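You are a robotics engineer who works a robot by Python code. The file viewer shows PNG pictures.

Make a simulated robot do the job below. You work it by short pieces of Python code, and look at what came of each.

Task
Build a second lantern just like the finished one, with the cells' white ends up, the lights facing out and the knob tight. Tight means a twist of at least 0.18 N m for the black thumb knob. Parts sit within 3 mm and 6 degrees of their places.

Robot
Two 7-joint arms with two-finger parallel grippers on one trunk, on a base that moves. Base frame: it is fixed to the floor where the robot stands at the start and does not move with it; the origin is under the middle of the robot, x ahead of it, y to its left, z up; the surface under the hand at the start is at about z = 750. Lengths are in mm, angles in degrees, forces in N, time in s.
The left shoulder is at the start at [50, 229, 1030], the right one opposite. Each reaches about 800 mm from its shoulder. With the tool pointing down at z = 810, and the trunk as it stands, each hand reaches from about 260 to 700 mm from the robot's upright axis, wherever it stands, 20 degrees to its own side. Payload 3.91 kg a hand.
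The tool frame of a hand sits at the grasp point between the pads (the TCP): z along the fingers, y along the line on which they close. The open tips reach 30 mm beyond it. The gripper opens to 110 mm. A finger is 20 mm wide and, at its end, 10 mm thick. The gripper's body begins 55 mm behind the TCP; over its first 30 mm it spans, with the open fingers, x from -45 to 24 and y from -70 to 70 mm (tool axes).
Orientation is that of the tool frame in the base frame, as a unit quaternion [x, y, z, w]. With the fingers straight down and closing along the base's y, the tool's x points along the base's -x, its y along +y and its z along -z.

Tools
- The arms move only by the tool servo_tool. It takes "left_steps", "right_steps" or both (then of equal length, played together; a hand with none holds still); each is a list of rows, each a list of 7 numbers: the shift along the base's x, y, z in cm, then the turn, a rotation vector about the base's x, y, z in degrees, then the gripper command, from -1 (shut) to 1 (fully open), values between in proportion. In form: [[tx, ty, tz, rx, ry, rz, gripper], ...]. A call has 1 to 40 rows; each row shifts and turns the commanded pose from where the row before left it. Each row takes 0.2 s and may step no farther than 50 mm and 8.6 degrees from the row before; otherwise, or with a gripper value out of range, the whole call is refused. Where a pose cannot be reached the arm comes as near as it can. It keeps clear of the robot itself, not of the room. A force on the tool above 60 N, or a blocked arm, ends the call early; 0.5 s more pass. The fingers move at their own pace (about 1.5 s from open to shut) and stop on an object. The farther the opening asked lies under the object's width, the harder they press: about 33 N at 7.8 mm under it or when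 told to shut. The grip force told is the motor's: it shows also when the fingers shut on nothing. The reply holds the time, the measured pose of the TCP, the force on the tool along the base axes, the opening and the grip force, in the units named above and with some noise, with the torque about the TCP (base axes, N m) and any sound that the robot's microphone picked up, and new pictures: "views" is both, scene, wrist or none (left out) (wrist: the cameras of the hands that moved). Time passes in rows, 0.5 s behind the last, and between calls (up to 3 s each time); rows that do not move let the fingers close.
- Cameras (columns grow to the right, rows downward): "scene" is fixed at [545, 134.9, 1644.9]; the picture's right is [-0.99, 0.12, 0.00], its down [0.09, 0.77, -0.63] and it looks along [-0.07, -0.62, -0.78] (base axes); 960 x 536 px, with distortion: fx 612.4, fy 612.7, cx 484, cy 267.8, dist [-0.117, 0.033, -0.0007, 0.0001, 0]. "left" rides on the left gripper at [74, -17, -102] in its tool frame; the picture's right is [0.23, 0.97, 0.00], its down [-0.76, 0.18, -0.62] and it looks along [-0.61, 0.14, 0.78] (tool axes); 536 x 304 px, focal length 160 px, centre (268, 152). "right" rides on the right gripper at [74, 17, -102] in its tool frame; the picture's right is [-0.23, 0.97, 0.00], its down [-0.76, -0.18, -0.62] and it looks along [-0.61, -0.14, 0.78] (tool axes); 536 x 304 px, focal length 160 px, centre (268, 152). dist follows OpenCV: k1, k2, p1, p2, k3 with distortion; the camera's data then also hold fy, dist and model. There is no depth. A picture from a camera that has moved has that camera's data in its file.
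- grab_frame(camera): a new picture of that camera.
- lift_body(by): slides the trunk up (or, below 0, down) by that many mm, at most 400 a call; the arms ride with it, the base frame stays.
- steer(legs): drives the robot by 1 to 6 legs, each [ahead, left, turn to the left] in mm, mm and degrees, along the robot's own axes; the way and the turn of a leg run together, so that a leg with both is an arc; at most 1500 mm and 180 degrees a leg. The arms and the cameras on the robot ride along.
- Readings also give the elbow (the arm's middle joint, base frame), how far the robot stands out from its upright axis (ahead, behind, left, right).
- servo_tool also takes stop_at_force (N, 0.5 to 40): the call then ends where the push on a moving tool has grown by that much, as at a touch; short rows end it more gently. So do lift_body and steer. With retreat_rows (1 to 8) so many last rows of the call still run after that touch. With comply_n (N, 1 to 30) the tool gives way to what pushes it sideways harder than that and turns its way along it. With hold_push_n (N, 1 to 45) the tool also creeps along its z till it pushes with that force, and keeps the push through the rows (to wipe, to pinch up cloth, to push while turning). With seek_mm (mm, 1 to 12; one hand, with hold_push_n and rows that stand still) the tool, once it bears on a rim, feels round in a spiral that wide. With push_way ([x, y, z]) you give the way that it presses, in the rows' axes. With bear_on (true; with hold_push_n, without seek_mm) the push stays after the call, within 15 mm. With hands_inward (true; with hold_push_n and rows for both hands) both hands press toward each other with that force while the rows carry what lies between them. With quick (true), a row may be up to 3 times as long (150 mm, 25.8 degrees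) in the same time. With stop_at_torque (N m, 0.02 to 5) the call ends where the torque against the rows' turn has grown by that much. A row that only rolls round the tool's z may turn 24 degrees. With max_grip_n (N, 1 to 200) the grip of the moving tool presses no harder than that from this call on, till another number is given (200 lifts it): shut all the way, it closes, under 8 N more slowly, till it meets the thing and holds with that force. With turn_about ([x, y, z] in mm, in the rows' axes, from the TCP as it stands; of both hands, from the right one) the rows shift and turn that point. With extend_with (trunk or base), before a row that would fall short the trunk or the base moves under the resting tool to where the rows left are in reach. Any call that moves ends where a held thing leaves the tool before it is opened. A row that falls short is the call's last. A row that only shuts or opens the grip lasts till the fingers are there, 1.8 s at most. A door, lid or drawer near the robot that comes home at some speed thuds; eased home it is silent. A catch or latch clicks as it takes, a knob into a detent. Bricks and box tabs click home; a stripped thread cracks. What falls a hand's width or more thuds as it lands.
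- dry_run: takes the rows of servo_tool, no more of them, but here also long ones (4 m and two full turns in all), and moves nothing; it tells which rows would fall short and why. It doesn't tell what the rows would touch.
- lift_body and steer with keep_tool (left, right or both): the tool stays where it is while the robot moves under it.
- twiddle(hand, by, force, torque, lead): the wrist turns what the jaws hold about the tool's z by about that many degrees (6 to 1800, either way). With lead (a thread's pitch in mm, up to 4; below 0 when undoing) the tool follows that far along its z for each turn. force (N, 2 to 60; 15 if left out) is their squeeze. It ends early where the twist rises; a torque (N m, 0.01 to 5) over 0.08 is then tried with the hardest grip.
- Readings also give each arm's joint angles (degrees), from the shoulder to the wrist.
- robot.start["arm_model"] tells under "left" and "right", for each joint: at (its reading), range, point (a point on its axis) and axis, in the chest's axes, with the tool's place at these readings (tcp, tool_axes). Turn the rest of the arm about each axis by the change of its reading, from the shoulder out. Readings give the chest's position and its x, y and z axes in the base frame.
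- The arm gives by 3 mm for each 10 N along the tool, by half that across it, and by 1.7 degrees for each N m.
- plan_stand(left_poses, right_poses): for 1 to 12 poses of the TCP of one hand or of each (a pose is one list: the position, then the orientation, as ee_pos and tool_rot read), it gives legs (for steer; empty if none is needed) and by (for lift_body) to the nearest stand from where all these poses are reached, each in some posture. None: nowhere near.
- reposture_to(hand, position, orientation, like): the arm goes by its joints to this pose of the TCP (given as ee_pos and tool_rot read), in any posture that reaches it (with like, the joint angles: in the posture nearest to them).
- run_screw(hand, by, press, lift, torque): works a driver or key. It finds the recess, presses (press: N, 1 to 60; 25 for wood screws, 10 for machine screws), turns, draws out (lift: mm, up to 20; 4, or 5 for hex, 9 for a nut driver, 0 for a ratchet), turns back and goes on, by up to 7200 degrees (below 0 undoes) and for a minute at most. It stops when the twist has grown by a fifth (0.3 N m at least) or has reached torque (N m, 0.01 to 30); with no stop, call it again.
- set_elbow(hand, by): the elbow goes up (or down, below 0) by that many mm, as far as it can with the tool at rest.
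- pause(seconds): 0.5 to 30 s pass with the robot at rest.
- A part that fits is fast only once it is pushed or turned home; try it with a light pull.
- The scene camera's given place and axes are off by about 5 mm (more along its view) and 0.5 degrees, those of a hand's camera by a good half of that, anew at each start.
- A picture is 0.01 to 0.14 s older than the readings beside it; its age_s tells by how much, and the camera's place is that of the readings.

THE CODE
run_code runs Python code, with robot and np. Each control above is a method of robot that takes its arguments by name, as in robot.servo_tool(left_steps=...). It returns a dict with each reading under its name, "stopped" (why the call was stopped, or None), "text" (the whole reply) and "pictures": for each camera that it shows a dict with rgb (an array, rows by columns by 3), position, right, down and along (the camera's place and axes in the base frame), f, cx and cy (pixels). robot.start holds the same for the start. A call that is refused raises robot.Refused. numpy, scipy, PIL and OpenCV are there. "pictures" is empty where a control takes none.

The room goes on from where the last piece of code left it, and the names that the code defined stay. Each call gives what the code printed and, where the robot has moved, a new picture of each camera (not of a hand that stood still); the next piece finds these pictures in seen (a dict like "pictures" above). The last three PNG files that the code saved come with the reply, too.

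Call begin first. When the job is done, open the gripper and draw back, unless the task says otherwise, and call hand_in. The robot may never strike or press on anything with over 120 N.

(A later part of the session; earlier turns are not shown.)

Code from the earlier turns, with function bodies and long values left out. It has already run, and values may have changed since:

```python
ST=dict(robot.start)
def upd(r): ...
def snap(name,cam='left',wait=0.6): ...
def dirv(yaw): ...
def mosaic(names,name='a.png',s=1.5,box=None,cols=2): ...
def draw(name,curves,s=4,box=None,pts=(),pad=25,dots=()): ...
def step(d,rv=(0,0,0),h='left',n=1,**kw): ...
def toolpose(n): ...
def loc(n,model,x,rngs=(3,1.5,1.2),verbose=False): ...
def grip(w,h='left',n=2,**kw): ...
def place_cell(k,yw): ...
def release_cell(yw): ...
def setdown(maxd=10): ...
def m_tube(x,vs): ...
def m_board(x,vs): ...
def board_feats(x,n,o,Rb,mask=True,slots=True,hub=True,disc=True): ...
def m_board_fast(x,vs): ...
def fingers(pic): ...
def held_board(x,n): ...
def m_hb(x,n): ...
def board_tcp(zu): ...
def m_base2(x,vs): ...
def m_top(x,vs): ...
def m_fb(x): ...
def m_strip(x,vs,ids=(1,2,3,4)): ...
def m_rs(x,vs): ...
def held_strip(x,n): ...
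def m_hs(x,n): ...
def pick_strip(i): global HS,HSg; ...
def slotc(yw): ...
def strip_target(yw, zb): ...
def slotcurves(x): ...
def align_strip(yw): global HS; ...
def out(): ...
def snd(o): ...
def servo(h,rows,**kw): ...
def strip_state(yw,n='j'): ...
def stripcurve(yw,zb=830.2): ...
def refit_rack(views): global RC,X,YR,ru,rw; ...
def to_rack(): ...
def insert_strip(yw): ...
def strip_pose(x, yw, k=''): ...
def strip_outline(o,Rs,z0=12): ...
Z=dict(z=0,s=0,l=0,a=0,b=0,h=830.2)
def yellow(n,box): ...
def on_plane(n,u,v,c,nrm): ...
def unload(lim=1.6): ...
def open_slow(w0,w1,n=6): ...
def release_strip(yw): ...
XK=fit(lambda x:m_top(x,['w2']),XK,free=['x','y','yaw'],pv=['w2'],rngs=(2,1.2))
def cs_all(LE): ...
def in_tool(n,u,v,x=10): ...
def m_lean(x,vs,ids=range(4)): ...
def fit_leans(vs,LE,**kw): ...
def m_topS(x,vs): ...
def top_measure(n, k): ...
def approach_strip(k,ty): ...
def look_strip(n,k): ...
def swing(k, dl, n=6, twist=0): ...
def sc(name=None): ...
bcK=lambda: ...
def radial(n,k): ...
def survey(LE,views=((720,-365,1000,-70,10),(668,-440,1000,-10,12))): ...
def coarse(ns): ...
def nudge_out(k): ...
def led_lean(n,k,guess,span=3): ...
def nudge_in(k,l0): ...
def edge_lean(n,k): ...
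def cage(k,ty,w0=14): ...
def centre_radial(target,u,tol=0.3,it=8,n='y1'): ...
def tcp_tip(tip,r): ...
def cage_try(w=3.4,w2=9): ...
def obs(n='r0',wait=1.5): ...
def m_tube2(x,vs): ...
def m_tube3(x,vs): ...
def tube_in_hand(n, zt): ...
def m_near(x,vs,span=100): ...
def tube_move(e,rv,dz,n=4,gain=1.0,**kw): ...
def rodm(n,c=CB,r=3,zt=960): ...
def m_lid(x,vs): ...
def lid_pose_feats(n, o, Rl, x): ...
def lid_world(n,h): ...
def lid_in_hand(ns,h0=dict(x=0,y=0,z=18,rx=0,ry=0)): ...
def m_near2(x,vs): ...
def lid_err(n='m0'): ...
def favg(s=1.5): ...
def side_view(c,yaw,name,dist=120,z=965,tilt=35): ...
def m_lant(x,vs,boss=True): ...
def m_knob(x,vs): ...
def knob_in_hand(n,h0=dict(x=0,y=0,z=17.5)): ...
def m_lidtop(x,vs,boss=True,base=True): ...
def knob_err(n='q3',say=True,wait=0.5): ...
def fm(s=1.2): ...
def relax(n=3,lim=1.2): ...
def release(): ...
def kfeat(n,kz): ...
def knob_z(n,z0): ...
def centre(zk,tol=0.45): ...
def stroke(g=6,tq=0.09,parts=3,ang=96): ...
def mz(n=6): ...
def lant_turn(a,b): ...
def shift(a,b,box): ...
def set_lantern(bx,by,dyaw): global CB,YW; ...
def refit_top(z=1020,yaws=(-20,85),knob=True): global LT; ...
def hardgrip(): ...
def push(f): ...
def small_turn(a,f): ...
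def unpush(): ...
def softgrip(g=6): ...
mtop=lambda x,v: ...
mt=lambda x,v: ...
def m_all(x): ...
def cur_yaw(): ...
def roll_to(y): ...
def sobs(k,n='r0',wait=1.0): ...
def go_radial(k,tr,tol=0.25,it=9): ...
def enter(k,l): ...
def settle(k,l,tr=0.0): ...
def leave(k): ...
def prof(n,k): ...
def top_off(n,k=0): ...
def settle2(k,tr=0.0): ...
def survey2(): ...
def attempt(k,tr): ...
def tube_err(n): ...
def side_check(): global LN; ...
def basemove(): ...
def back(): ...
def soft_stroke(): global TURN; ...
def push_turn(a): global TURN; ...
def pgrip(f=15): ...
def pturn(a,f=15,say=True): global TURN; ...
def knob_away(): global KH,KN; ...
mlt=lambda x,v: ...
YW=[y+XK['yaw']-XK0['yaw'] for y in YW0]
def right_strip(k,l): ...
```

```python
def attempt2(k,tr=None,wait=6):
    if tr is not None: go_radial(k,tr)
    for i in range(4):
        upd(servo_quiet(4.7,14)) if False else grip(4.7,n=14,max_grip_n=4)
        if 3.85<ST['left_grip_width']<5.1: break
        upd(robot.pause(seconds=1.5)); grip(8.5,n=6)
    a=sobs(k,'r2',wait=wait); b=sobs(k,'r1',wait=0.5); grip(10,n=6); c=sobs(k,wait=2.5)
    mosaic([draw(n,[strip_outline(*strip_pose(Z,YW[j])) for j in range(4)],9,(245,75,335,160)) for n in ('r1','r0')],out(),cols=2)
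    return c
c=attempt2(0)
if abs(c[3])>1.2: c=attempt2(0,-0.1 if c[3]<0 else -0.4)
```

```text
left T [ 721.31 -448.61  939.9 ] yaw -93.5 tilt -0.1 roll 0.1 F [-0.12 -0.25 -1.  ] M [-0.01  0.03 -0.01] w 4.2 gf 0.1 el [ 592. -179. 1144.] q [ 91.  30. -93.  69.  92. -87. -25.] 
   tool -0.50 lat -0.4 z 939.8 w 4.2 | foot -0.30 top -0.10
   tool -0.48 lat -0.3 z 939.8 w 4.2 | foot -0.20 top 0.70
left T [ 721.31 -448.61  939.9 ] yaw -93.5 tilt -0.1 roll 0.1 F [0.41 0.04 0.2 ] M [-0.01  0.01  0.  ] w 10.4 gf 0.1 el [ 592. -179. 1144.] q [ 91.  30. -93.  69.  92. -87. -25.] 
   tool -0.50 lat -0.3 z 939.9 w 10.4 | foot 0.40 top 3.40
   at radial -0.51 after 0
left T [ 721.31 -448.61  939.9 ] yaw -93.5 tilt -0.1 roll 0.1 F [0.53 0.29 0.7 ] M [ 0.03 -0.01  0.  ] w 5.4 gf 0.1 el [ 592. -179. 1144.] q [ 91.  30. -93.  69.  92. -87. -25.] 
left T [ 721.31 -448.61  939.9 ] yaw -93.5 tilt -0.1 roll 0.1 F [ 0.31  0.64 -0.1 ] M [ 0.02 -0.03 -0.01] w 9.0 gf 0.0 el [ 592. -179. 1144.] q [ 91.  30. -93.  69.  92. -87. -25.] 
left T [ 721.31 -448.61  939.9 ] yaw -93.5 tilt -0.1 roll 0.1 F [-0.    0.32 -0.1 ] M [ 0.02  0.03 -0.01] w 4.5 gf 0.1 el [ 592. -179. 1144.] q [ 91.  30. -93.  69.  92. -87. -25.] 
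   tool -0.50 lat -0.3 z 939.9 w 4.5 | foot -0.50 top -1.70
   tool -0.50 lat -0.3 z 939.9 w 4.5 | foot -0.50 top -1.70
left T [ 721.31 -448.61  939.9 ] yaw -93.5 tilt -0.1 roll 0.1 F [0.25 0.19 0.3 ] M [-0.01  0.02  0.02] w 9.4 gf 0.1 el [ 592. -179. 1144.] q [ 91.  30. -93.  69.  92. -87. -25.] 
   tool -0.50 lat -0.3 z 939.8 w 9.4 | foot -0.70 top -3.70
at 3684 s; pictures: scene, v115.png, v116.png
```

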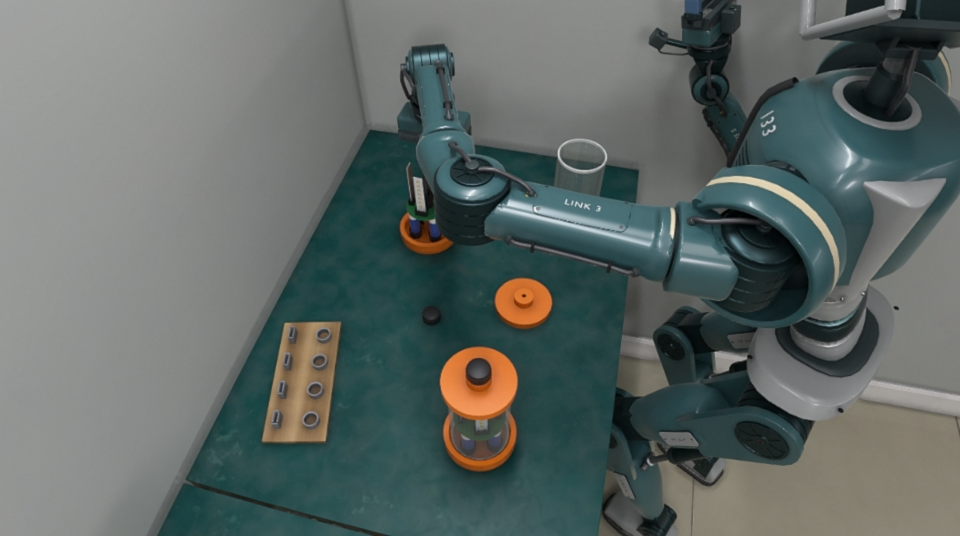

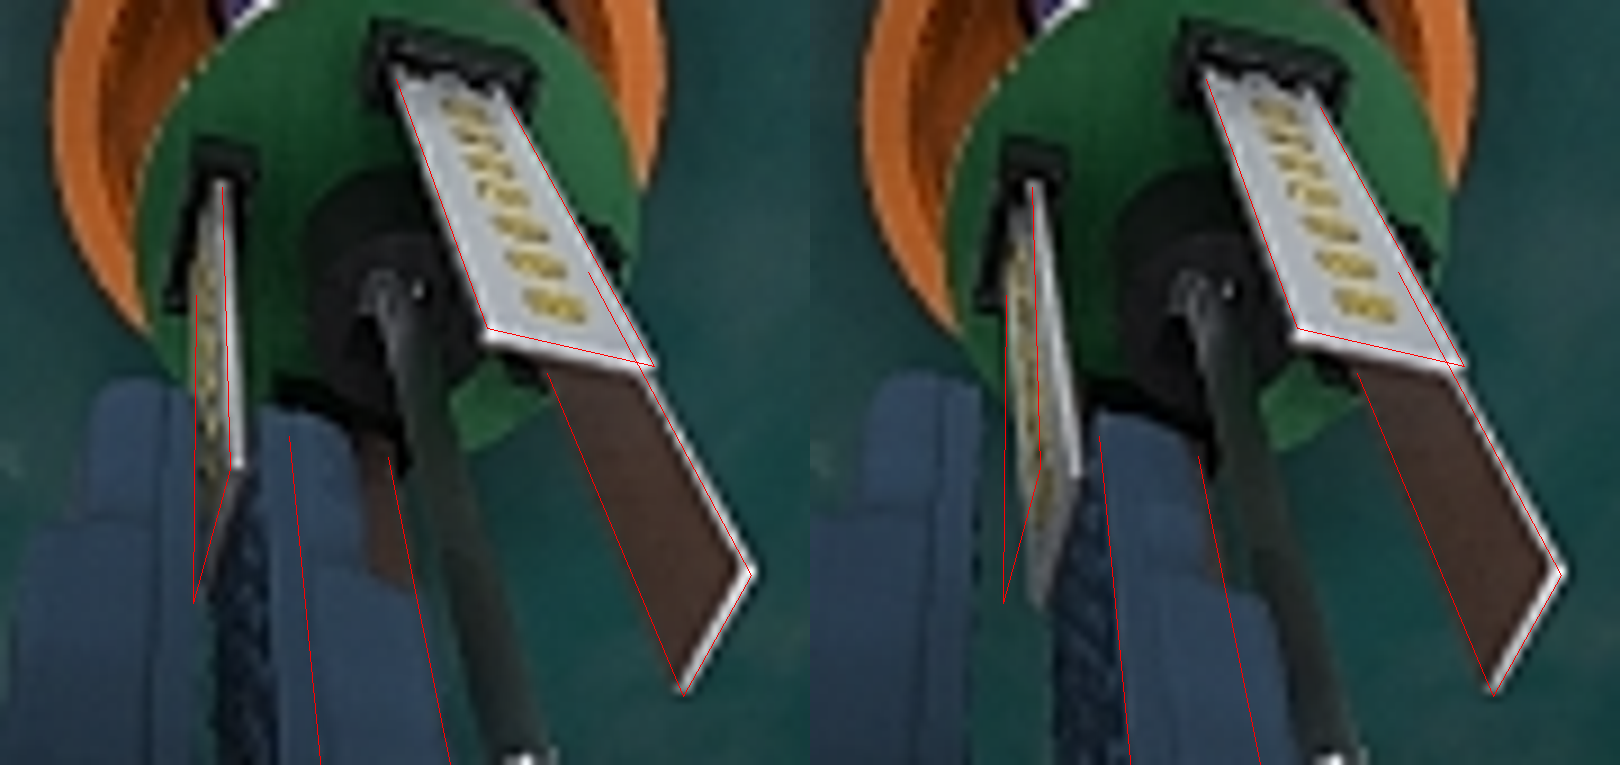

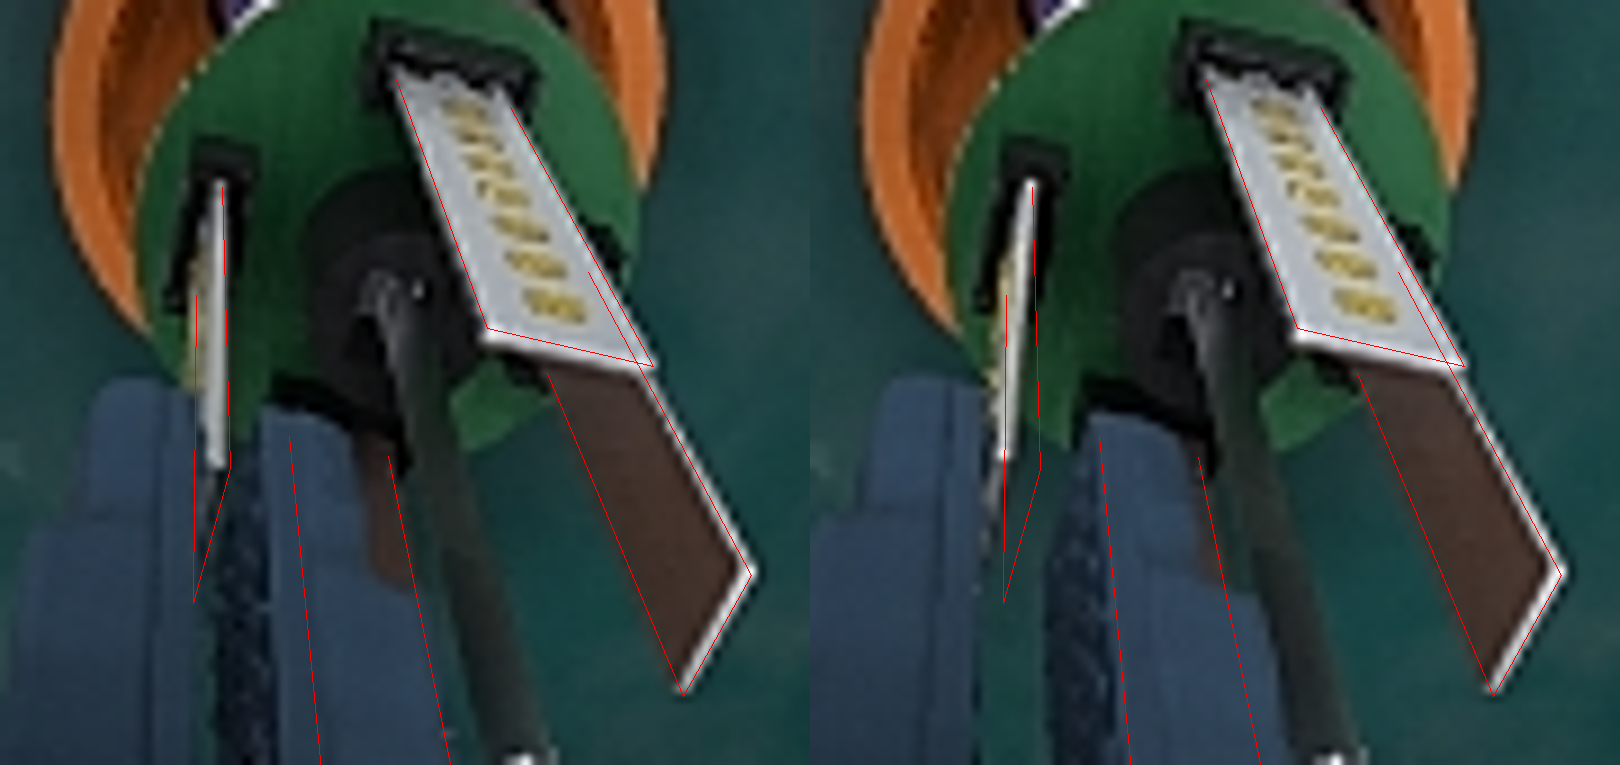

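```python
go_radial(0,-0.05,tol=0.18,it=12)
c=attempt2(0)
if abs(c[3])>1.2: c=attempt2(0)
```

```text
at radial 1.53 after 11
left T [ 720.61 -450.23  938.7 ] yaw -93.4 tilt -0.1 roll 0.1 F [0.41 0.04 0.8 ] M [ 0.02 -0.03  0.07] w 5.1 gf 0.1 el [ 590. -177. 1142.] q [ 90.  30. -93.  69.  91. -88. -25.] 
left T [ 720.61 -450.23  938.7 ] yaw -93.4 tilt -0.1 roll 0.1 F [0.28 0.1  0.2 ] M [-0.02  0.03  0.03] w 7.7 gf 0.1 el [ 590. -177. 1142.] q [ 90.  30. -93.  69.  91. -88. -25.] 
left T [ 720.61 -450.23  938.7 ] yaw -93.4 tilt -0.1 roll 0.1 F [ 0.21  0.92 -0.1 ] M [-0.    0.01  0.05] w 4.3 gf 0.1 el [ 590. -177. 1142.] q [ 90.  30. -93.  69.  91. -88. -25.] 
   tool -0.51 lat -0.5 z 938.8 w 4.3 | foot -0.10 top 0.20
   tool -0.55 lat -0.5 z 938.9 w 4.3 | foot -0.50 top -1.20
left T [ 720.61 -450.23  938.7 ] yaw -93.4 tilt -0.1 roll 0.1 F [-0.1   0.28  0.6 ] M [-0.03 -0.02 -0.01] w 10.2 gf 0.1 el [ 590. -177. 1142.] q [ 90.  30. -93.  69.  91. -88. -25.] 
   tool -0.54 lat -0.5 z 938.9 w 10.2 | foot -0.60 top -3.00
left T [ 720.61 -450.23  938.7 ] yaw -93.4 tilt -0.1 roll 0.1 F [ 0.25  0.19 -0.6 ] M [0.02 0.01 0.01] w 4.6 gf 0.0 el [ 590. -177. 1142.] q [ 90.  30. -93.  69.  91. -88. -25.] 
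   tool -0.53 lat -0.5 z 938.8 w 4.6 | foot -0.30 top -1.30
   tool -0.52 lat -0.5 z 938.8 w 4.6 | foot -0.30 top -1.30
left T [ 720.61 -450.23  938.7 ] yaw -93.4 tilt -0.1 roll 0.1 F [ 0.16 -0.16 -0.6 ] M [ 0.02 -0.02  0.02] w 10.4 gf 0.1 el [ 590. -177. 1142.] q [ 90.  30. -93.  69.  91. -88. -25.] 
   tool -0.53 lat -0.5 z 939.0 w 10.4 | foot -0.60 top -4.40
at 3736 s; pictures: scene, v117.png, v118.png
```

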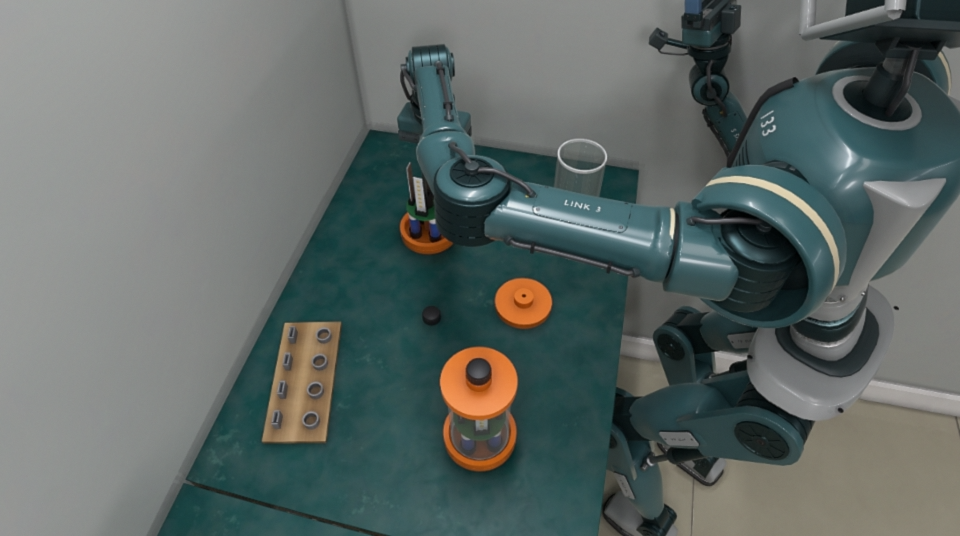

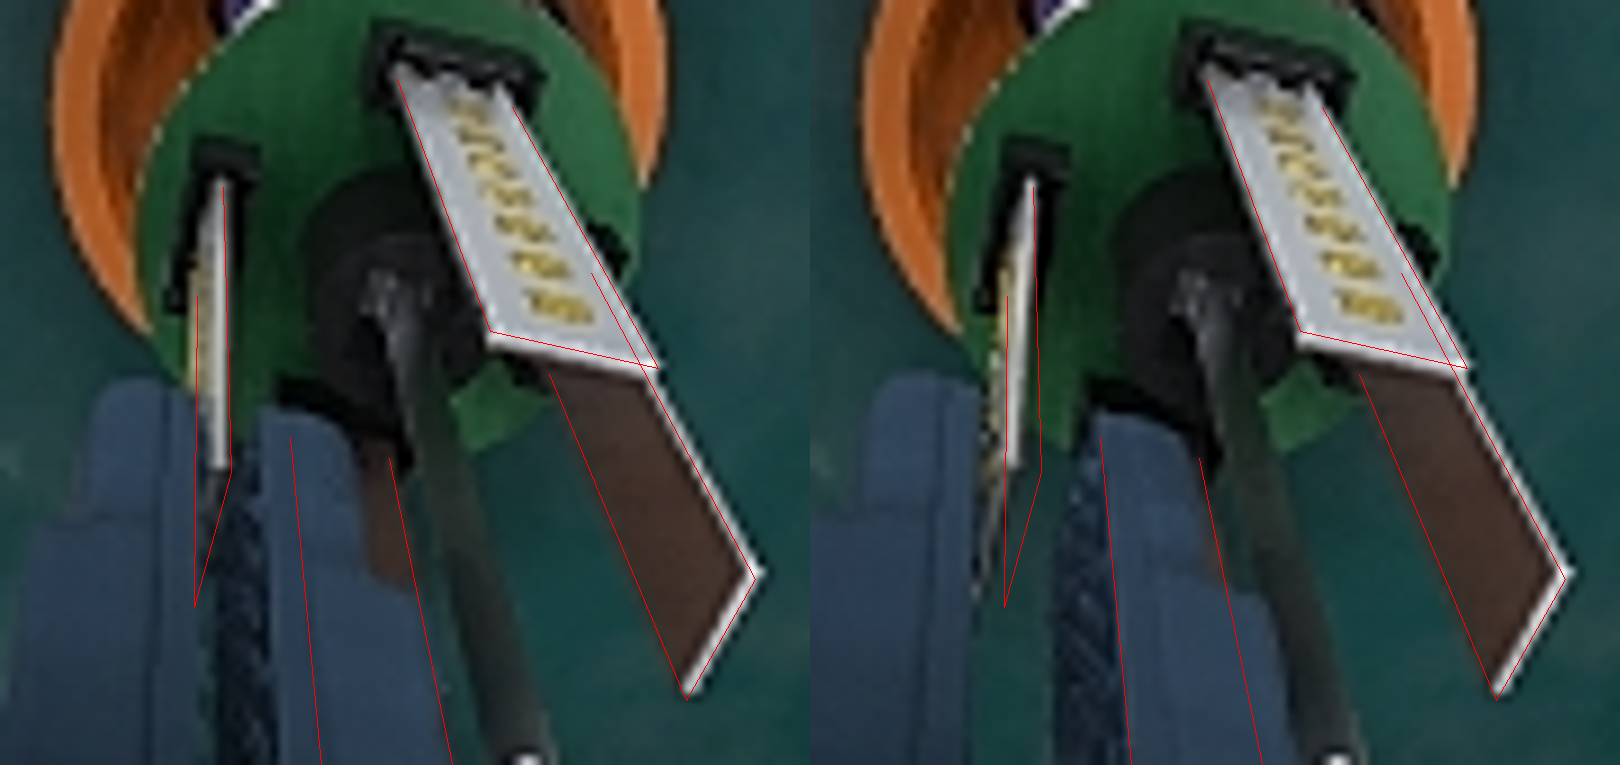

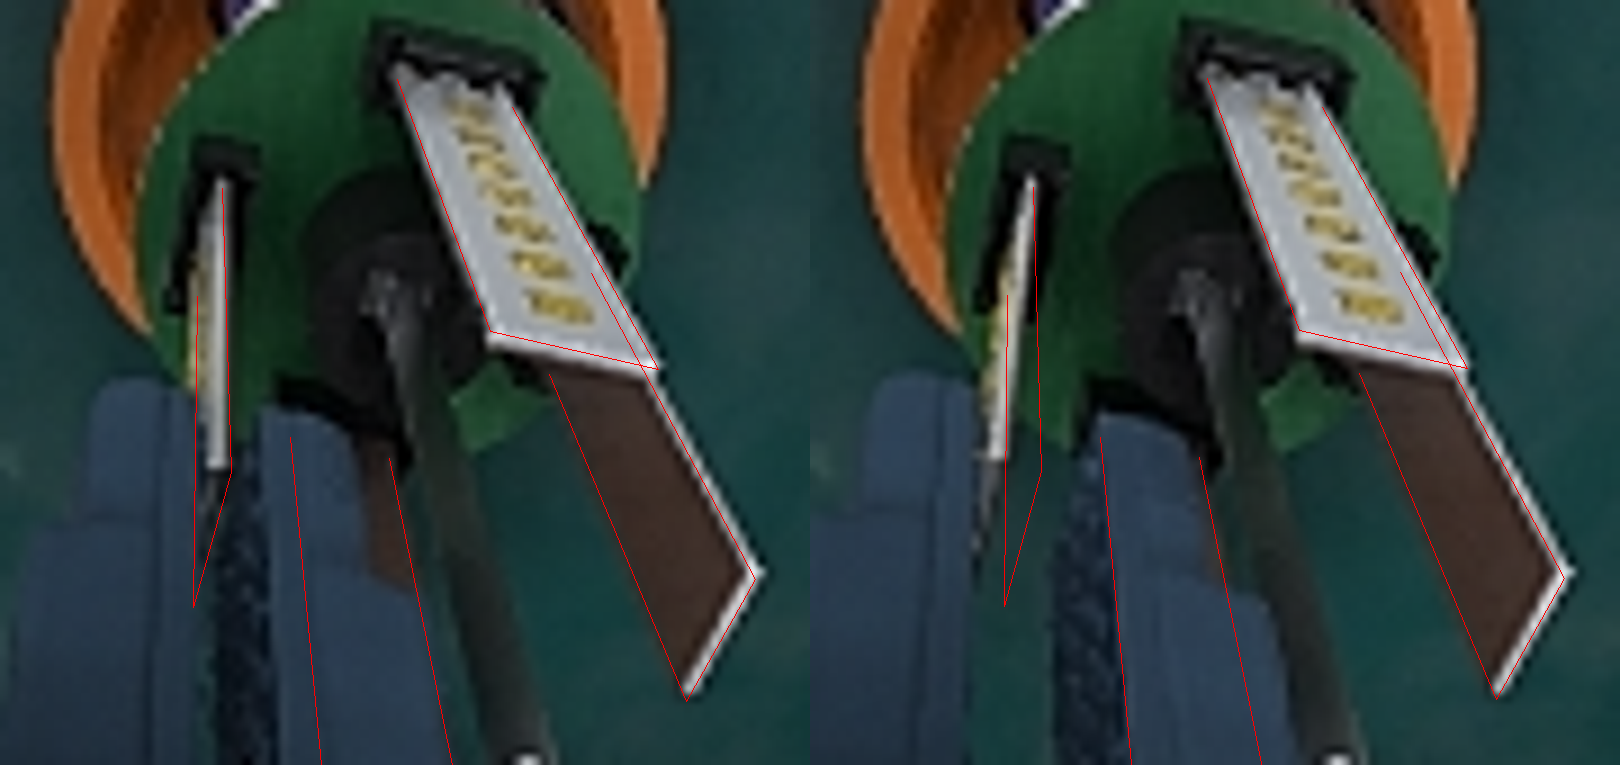

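```python
for j in range(3):
    go_radial(0,0.15,tol=0.22,it=8)
    rad=sobs(0,wait=0.5)[0]
    if abs(rad-0.15)<0.25: break
if abs(rad-0.15)<0.25:
    c=attempt2(0)
    if abs(c[3])>1.2: c=attempt2(0)
```

```text
at radial 0.35 after 5
   tool 0.40 lat -0.2 z 940.4 w 10.4 | foot -0.40 top -3.60
left T [ 722.38 -448.66  941.6 ] yaw -93.4 tilt -0.1 roll 0.1 F [-0.86  0.65  0.1 ] M [-0.03  0.02  0.  ] w 5.2 gf 0.2 el [ 590. -177. 1144.] q [ 90.  30. -93.  68.  91. -88. -25.] 
left T [ 722.38 -448.66  941.6 ] yaw -93.4 tilt -0.1 roll 0.1 F [-0.67  0.08  0.1 ] M [ 0.   -0.01  0.01] w 8.0 gf 0.0 el [ 590. -177. 1144.] q [ 90.  30. -93.  68.  91. -88. -25.] 
left T [ 722.38 -448.66  941.6 ] yaw -93.4 tilt -0.1 roll 0.1 F [-0.17  0.47  0.1 ] M [ 0.01 -0.01  0.  ] w 5.5 gf 0.0 el [ 590. -177. 1144.] q [ 90.  30. -93.  68.  91. -88. -25.] 
left T [ 722.38 -448.66  941.6 ] yaw -93.4 tilt -0.1 roll 0.1 F [-0.31 -0.32  0.6 ] M [-0.01  0.02  0.  ] w 8.6 gf 0.1 el [ 590. -177. 1144.] q [ 90.  30. -93.  68.  91. -88. -25.] 
left T [ 722.38 -448.66  941.6 ] yaw -93.4 tilt -0.1 roll 0.1 F [-0.25  0.12  0.  ] M [-0.04 -0.01 -0.01] w 5.5 gf 0.0 el [ 590. -177. 1144.] q [ 90.  30. -93.  68.  91. -88. -25.] 
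left T [ 722.38 -448.66  941.6 ] yaw -93.4 tilt -0.1 roll 0.1 F [-0.07  0.19 -0.7 ] M [0.03 0.01 0.01] w 9.4 gf 0.1 el [ 590. -177. 1144.] q [ 90.  30. -93.  68.  91. -88. -25.] 
left T [ 722.38 -448.66  941.6 ] yaw -93.4 tilt -0.1 roll 0.1 F [0.28 0.42 0.1 ] M [ 0.02  0.02 -0.02] w 5.2 gf 0.1 el [ 590. -177. 1144.] q [ 90.  30. -93.  68.  91. -88. -25.] 
left T [ 722.38 -448.66  941.6 ] yaw -93.4 tilt -0.1 roll 0.1 F [-0.7   0.18  1.2 ] M [ 0.   -0.01  0.01] w 8.5 gf 0.1 el [ 590. -177. 1144.] q [ 90.  30. -93.  68.  91. -88. -25.] 
   tool 0.36 lat -0.2 z 940.5 w 8.5 | foot 0.60 top 2.50
   tool 0.35 lat -0.3 z 940.4 w 8.5 | foot 0.50 top 2.50
left T [ 722.38 -448.66  941.6 ] yaw -93.4 tilt -0.1 roll 0.1 F [ 0.48 -0.15  0.7 ] M [-0.01  0.01  0.02] w 8.5 gf 0.1 el [ 590. -177. 1144.] q [ 90.  30. -93.  68.  91. -88. -25.] 
   tool 0.37 lat -0.2 z 940.4 w 8.5 | foot 0.60 top 2.60
left T [ 722.38 -448.66  941.7 ] yaw -93.4 tilt -0.1 roll 0.1 F [-0.45  0.37  0.5 ] M [-0.01 -0.    0.  ] w 4.2 gf 0.0 el [ 590. -177. 1144.] q [ 90.  30. -93.  68.  91. -88. -25.] 
   tool 0.35 lat -0.3 z 940.4 w 4.2 | foot 0.10 top 0.70
   tool 0.36 lat -0.3 z 940.5 w 4.2 | foot 0.10 top 0.60
left T [ 722.38 -448.66  941.7 ] yaw -93.4 tilt -0.1 roll 0.1 F [ 0.07 -0.19  0.  ] M [ 0.01 -0.02  0.03] w 10.2 gf 0.0 el [ 590. -177. 1144.] q [ 90.  30. -93.  68.  91. -88. -25.] 
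   tool 0.35 lat -0.2 z 940.4 w 10.2 | foot -0.40 top -3.50
at 3792 s; pictures: scene, v119.png, v120.png
```

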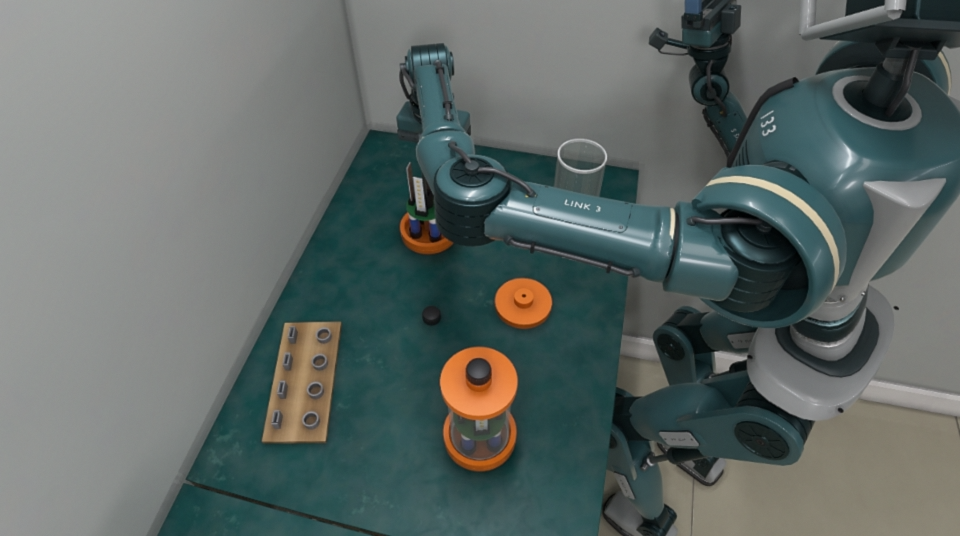

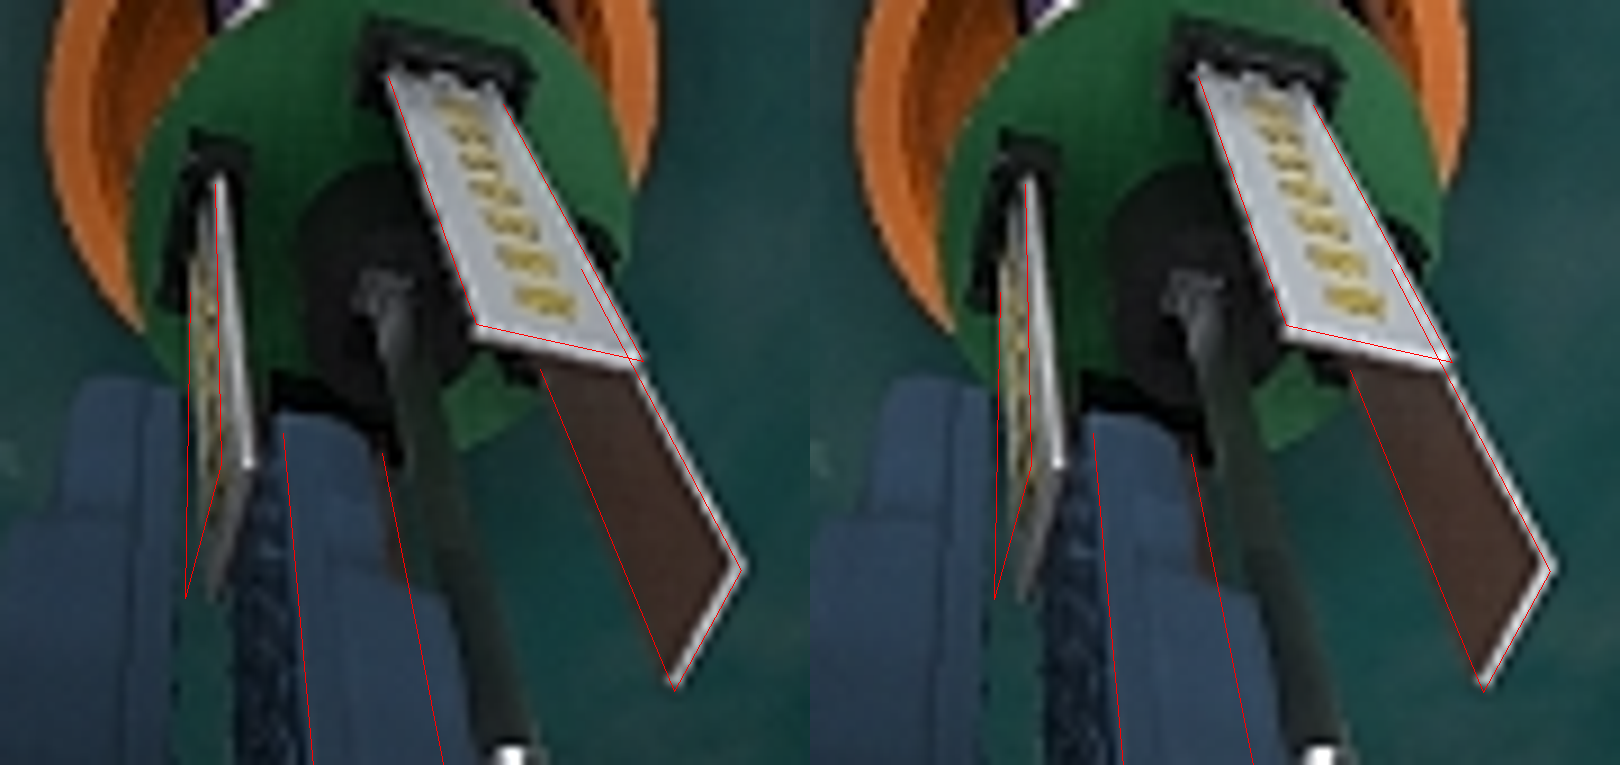

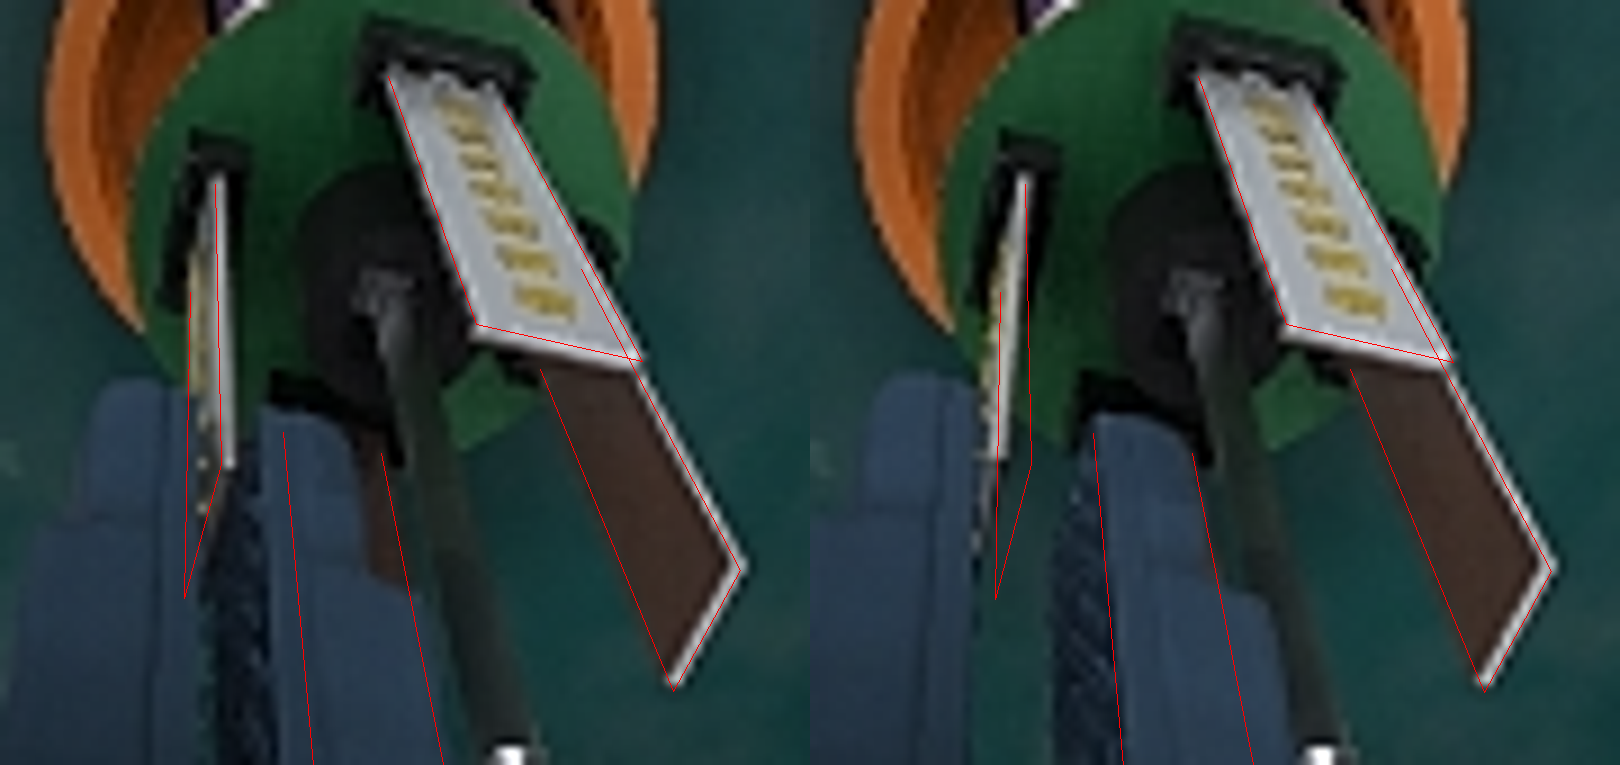

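```python
import io,contextlib
def quiet(f,*a,**k):
    with contextlib.redirect_stdout(io.StringIO()): return f(*a,**k)
def aim_radial(k,tr,tol=0.17,it=25):
    c=slotc(YW[k]); u=dirv(YW[k]); tt=dirv(YW[k]+90)
    for i in range(it):
        snap('y2'); p,r=loc('y2',lambda x:m_topS(x,['y2']),XK); e=tr-(p-c)@u; lat=(p-c)@tt
        if abs(e)<tol: return True
        step(e*0.6*u-(0.6*lat if abs(lat)>1.2 else 0)*tt+[0,0,1.2 if p[2]<939.5 else -1.2],n=3)
    return False
def attempt3(k,lo=3.6,hi=4.45,cmd=4.35,wait=5):
    ws=[]
    for i in range(6):
        quiet(grip,cmd,n=14,max_grip_n=4); ws.append(ST['left_grip_width'])
        if lo<ws[-1]<hi or i==5: break
        upd(robot.pause(seconds=1.0)); quiet(grip,8.3,n=6)
    a=quiet(sobs,k,'r2',wait=wait); b=quiet(sobs,k,'r1',wait=0.5); quiet(grip,10,n=6); c=quiet(sobs,k,wait=2.5); d=quiet(sobs,k,wait=1.5)
    print('ws',ws,'tool %.2f w %.1f tops %.1f %.1f -> %.1f %.1f'%(a[0],a[1],a[3],b[3],c[3],d[3]))
    return c,d
print(aim_radial(0,-0.03))
for j in range(3):
    c,d=attempt3(0)
    if abs(c[3])<1.2 and abs(d[3])<1.2: break
mosaic([draw(n,[strip_outline(*strip_pose(Z,YW[j])) for j in range(4)],9,(245,75,335,160)) for n in ('r1','r0')],out(),cols=2)
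```

```text
True
ws [4.0] tool -0.10 w 4.0 tops -1.1 0.5 -> -3.9 -3.9
ws [4.4] tool -0.12 w 4.4 tops -0.4 -0.4 -> 3.5 3.4
ws [4.1] tool -0.10 w 4.1 tops 0.6 0.8 -> 3.0 3.0
at 3854 s; pictures: scene, v121.png
```

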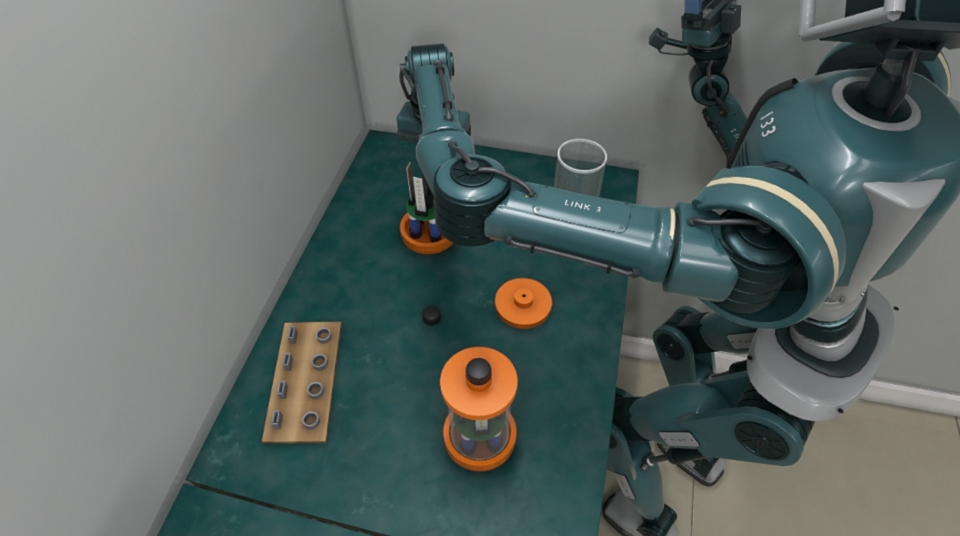

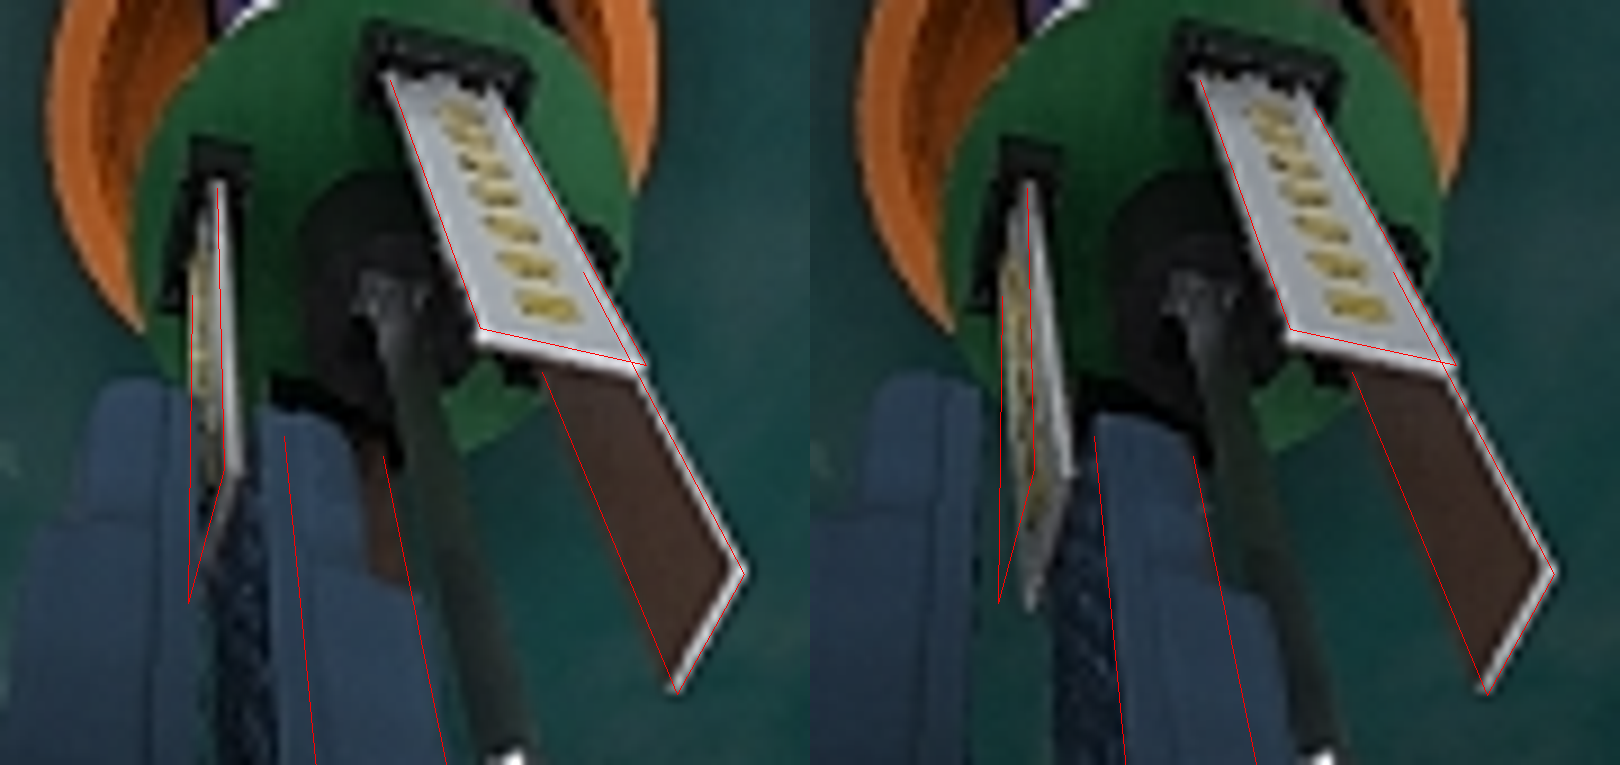

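```python
def watch(k,n=10,wait=0.5):
    ts=[]
    for i in range(n):
        ts.append(quiet(sobs,k,'r1',wait=wait)[3])
    return np.round(ts,1)
quiet(grip,4.6,n=14,max_grip_n=4); print(ST['left_grip_width'])
print(watch(0,14,1.0))
```

```text
4.3
[-0.1 -0.5 -1.2 -1.2 -1.2 -0.4  0.5  1.2 -1.2 -1.2 -0.3 -1.2 -0.4 -0.1]
at 3873 s; pictures: scene, left
```

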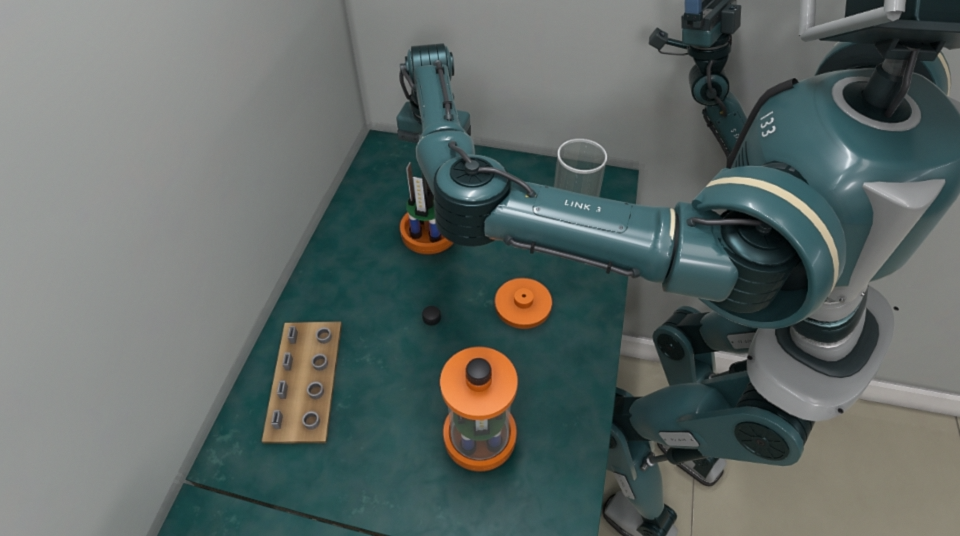

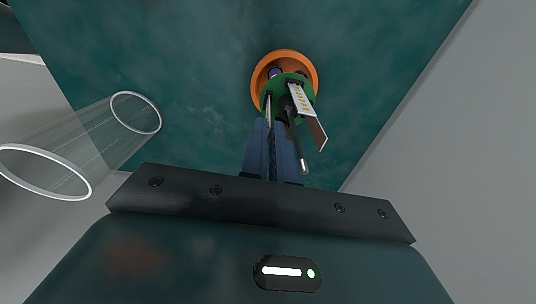

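```python
def settle(k,nmax=30,wait=2.0):
    ts=[]
    for i in range(nmax):
        ts.append(quiet(sobs,k,'r1',wait=wait if i%2 else 0.7)[3])
        if len(ts)>=5 and np.ptp(ts[-5:])<0.25: print(np.round(ts,1)); return ts[-1]
    print(np.round(ts,1)); return None
print(settle(0))
```

```text
[-1.2 -1.2 -1.2 -1.2  0.3  0.4 -1.2 -1.1 -0.  -0.2 -1.2 -0.2  0.4 -0.2
 -1.2 -1.2 -0.7 -0.2 -1.1 -1.2 -0.2 -1.2 -1.2 -1.2 -1.2 -1.2]
-1.2
at 3910 s; pictures: scene
```

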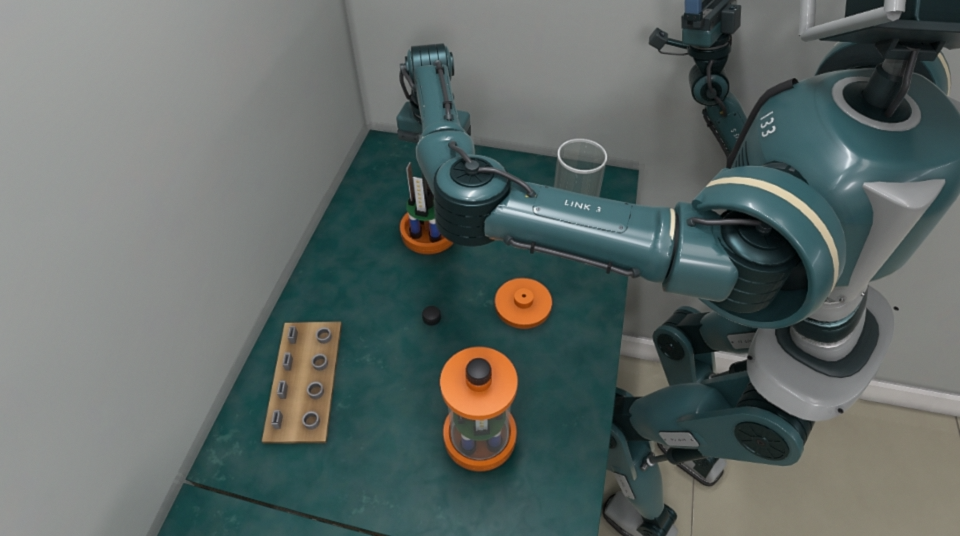

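```python
quiet(grip,10.5,n=6); print(watch(0,2,1.0))
print(aim_radial(0,0.95,tol=0.25)); print(sobs(0))
```

```text
[-4.1 -4.1]
True
   tool 0.86 lat -0.7 z 940.2 w 10.4 | foot -0.70 top -3.30
(np.float64(0.8619393401693445), 10.4, np.float64(-0.7), np.float64(-3.3))
at 3918 s; pictures: scene, left
```

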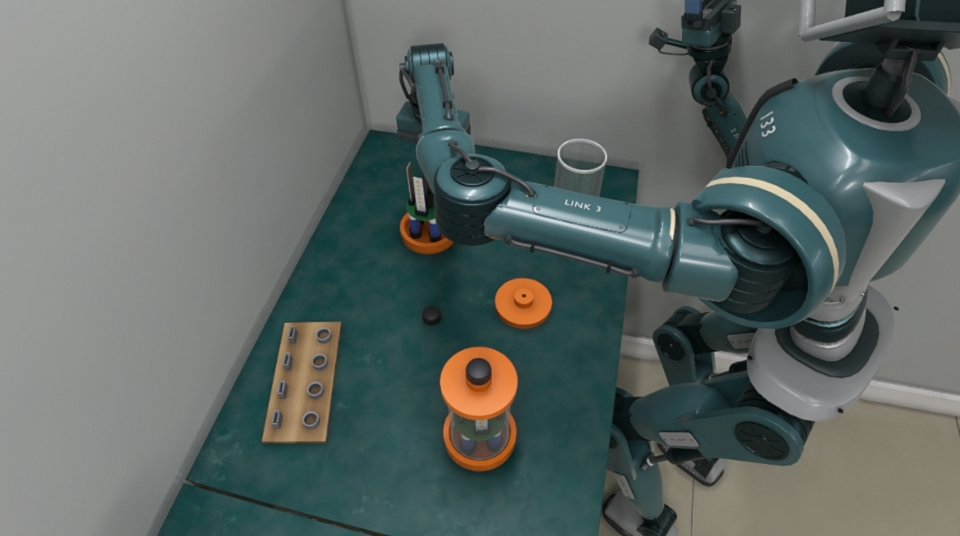

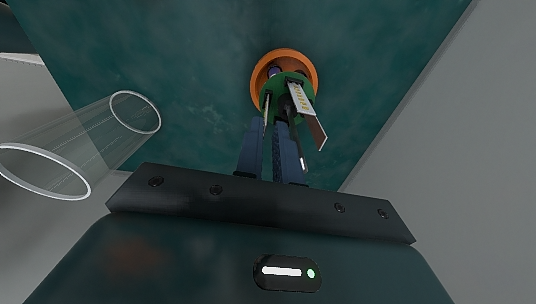

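```python
quiet(grip,5.4,n=14,max_grip_n=4); print(ST['left_grip_width'])
print(watch(0,8,1.0))
```

```text
5.1
[2.2 2.2 2.2 2.2 2.2 2.2 2.2 2.2]
at 3929 s; pictures: scene, left
```

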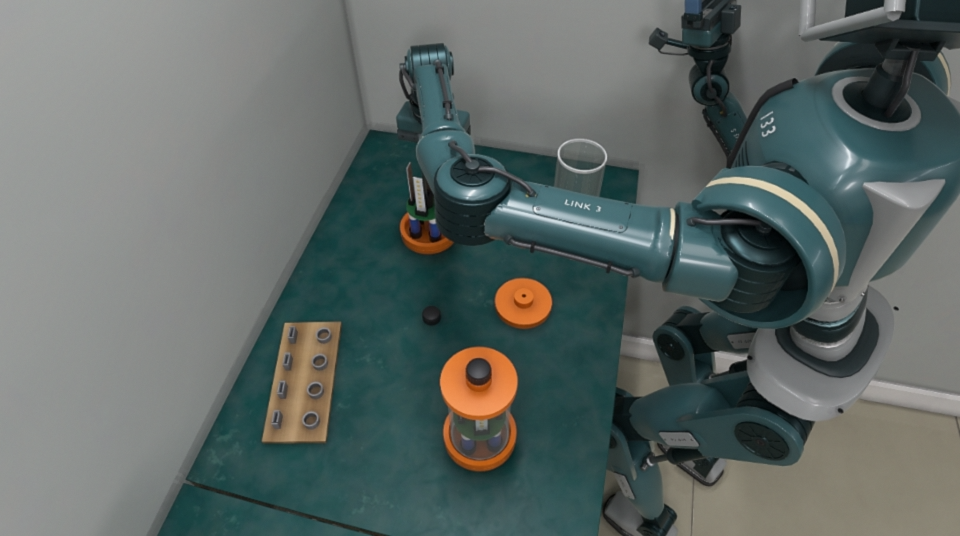

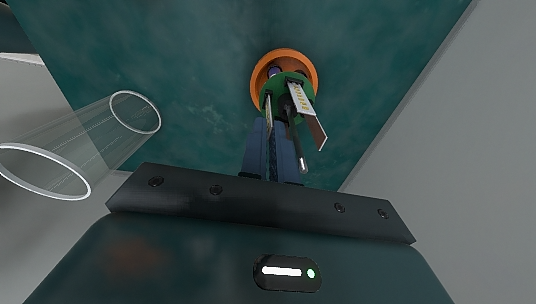

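```python
def creep(k,side,stop=0.75,dx=0.35,nmax=24):
    # side=+1: strip rests on the inner pad, hand moves outward
    c=slotc(YW[k]); u=dirv(YW[k]); tt=dirv(YW[k]+90); log=[]
    for i in range(nmax):
        rad,w,f,t=quiet(sobs,k,'r1',wait=1.2); pad=rad+side*(w-1.9)/2; log.append((round(float(pad),1),round(float(t),1)))
        if side*(pad-t)>0.7 and side*t<1.0: break
        if side*pad<stop-0.9: break
        p,r=toolpose('r1') if False else loc('r1',lambda x:m_topS(x,['r1']),XK)
        lat=(p-c)@tt
        d=max(dx,(side*pad-1.9)*0.7)
        step(-side*d*u-(0.6*lat if abs(lat)>1.2 else 0)*tt+[0,0,1.2 if p[2]<939.5 else -1.2],n=max(5,int(d/0.25)))
    print(log); print(watch(k,5,1.0))
quiet(grip,8.5,n=6); print(ST['left_grip_width'])
creep(0,+1)
```

```text
8.4
[(4.1, 2.8), (3.1, 2.7), (2.0, 1.8), (2.4, 2.1), (0.9, -5.0)]
[-5. -5. -5. -5. -5.]
at 3946 s; pictures: scene, left
```

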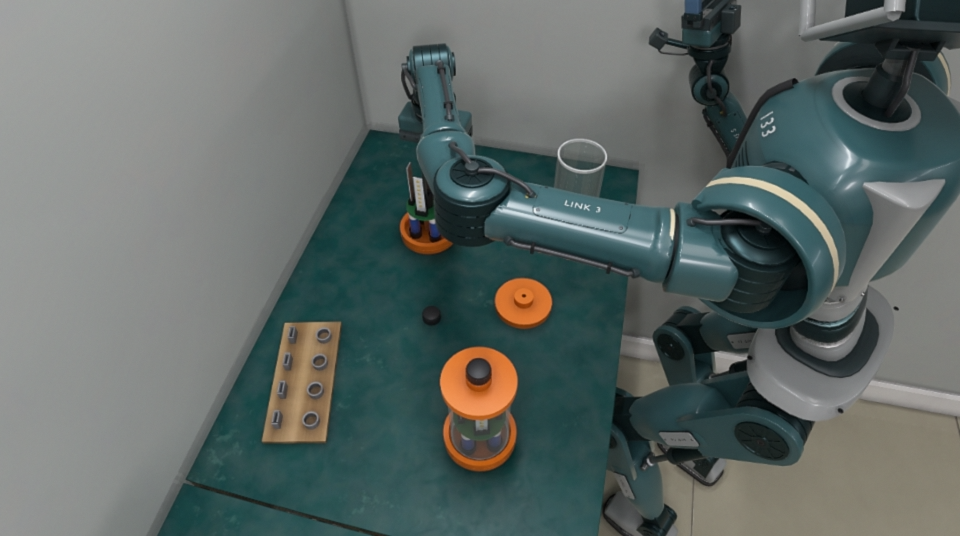

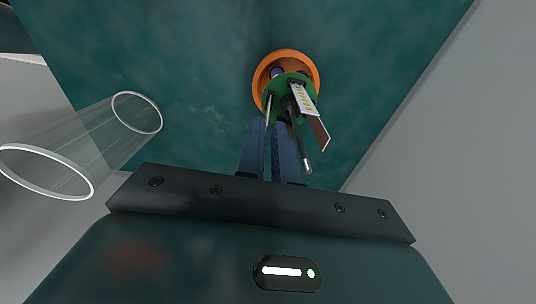

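```python
quiet(grip,12,n=6); quiet(grip,7.6,n=10); print(ST['left_grip_width'])
creep(0,-1)
```

```text
8.0
[(-5.4, -4.9), (-2.4, -1.9), (-1.0, -0.0)]
[ 0.8  0.8 -0.7  0.1  0.1]
at 3963 s; pictures: scene, left
```

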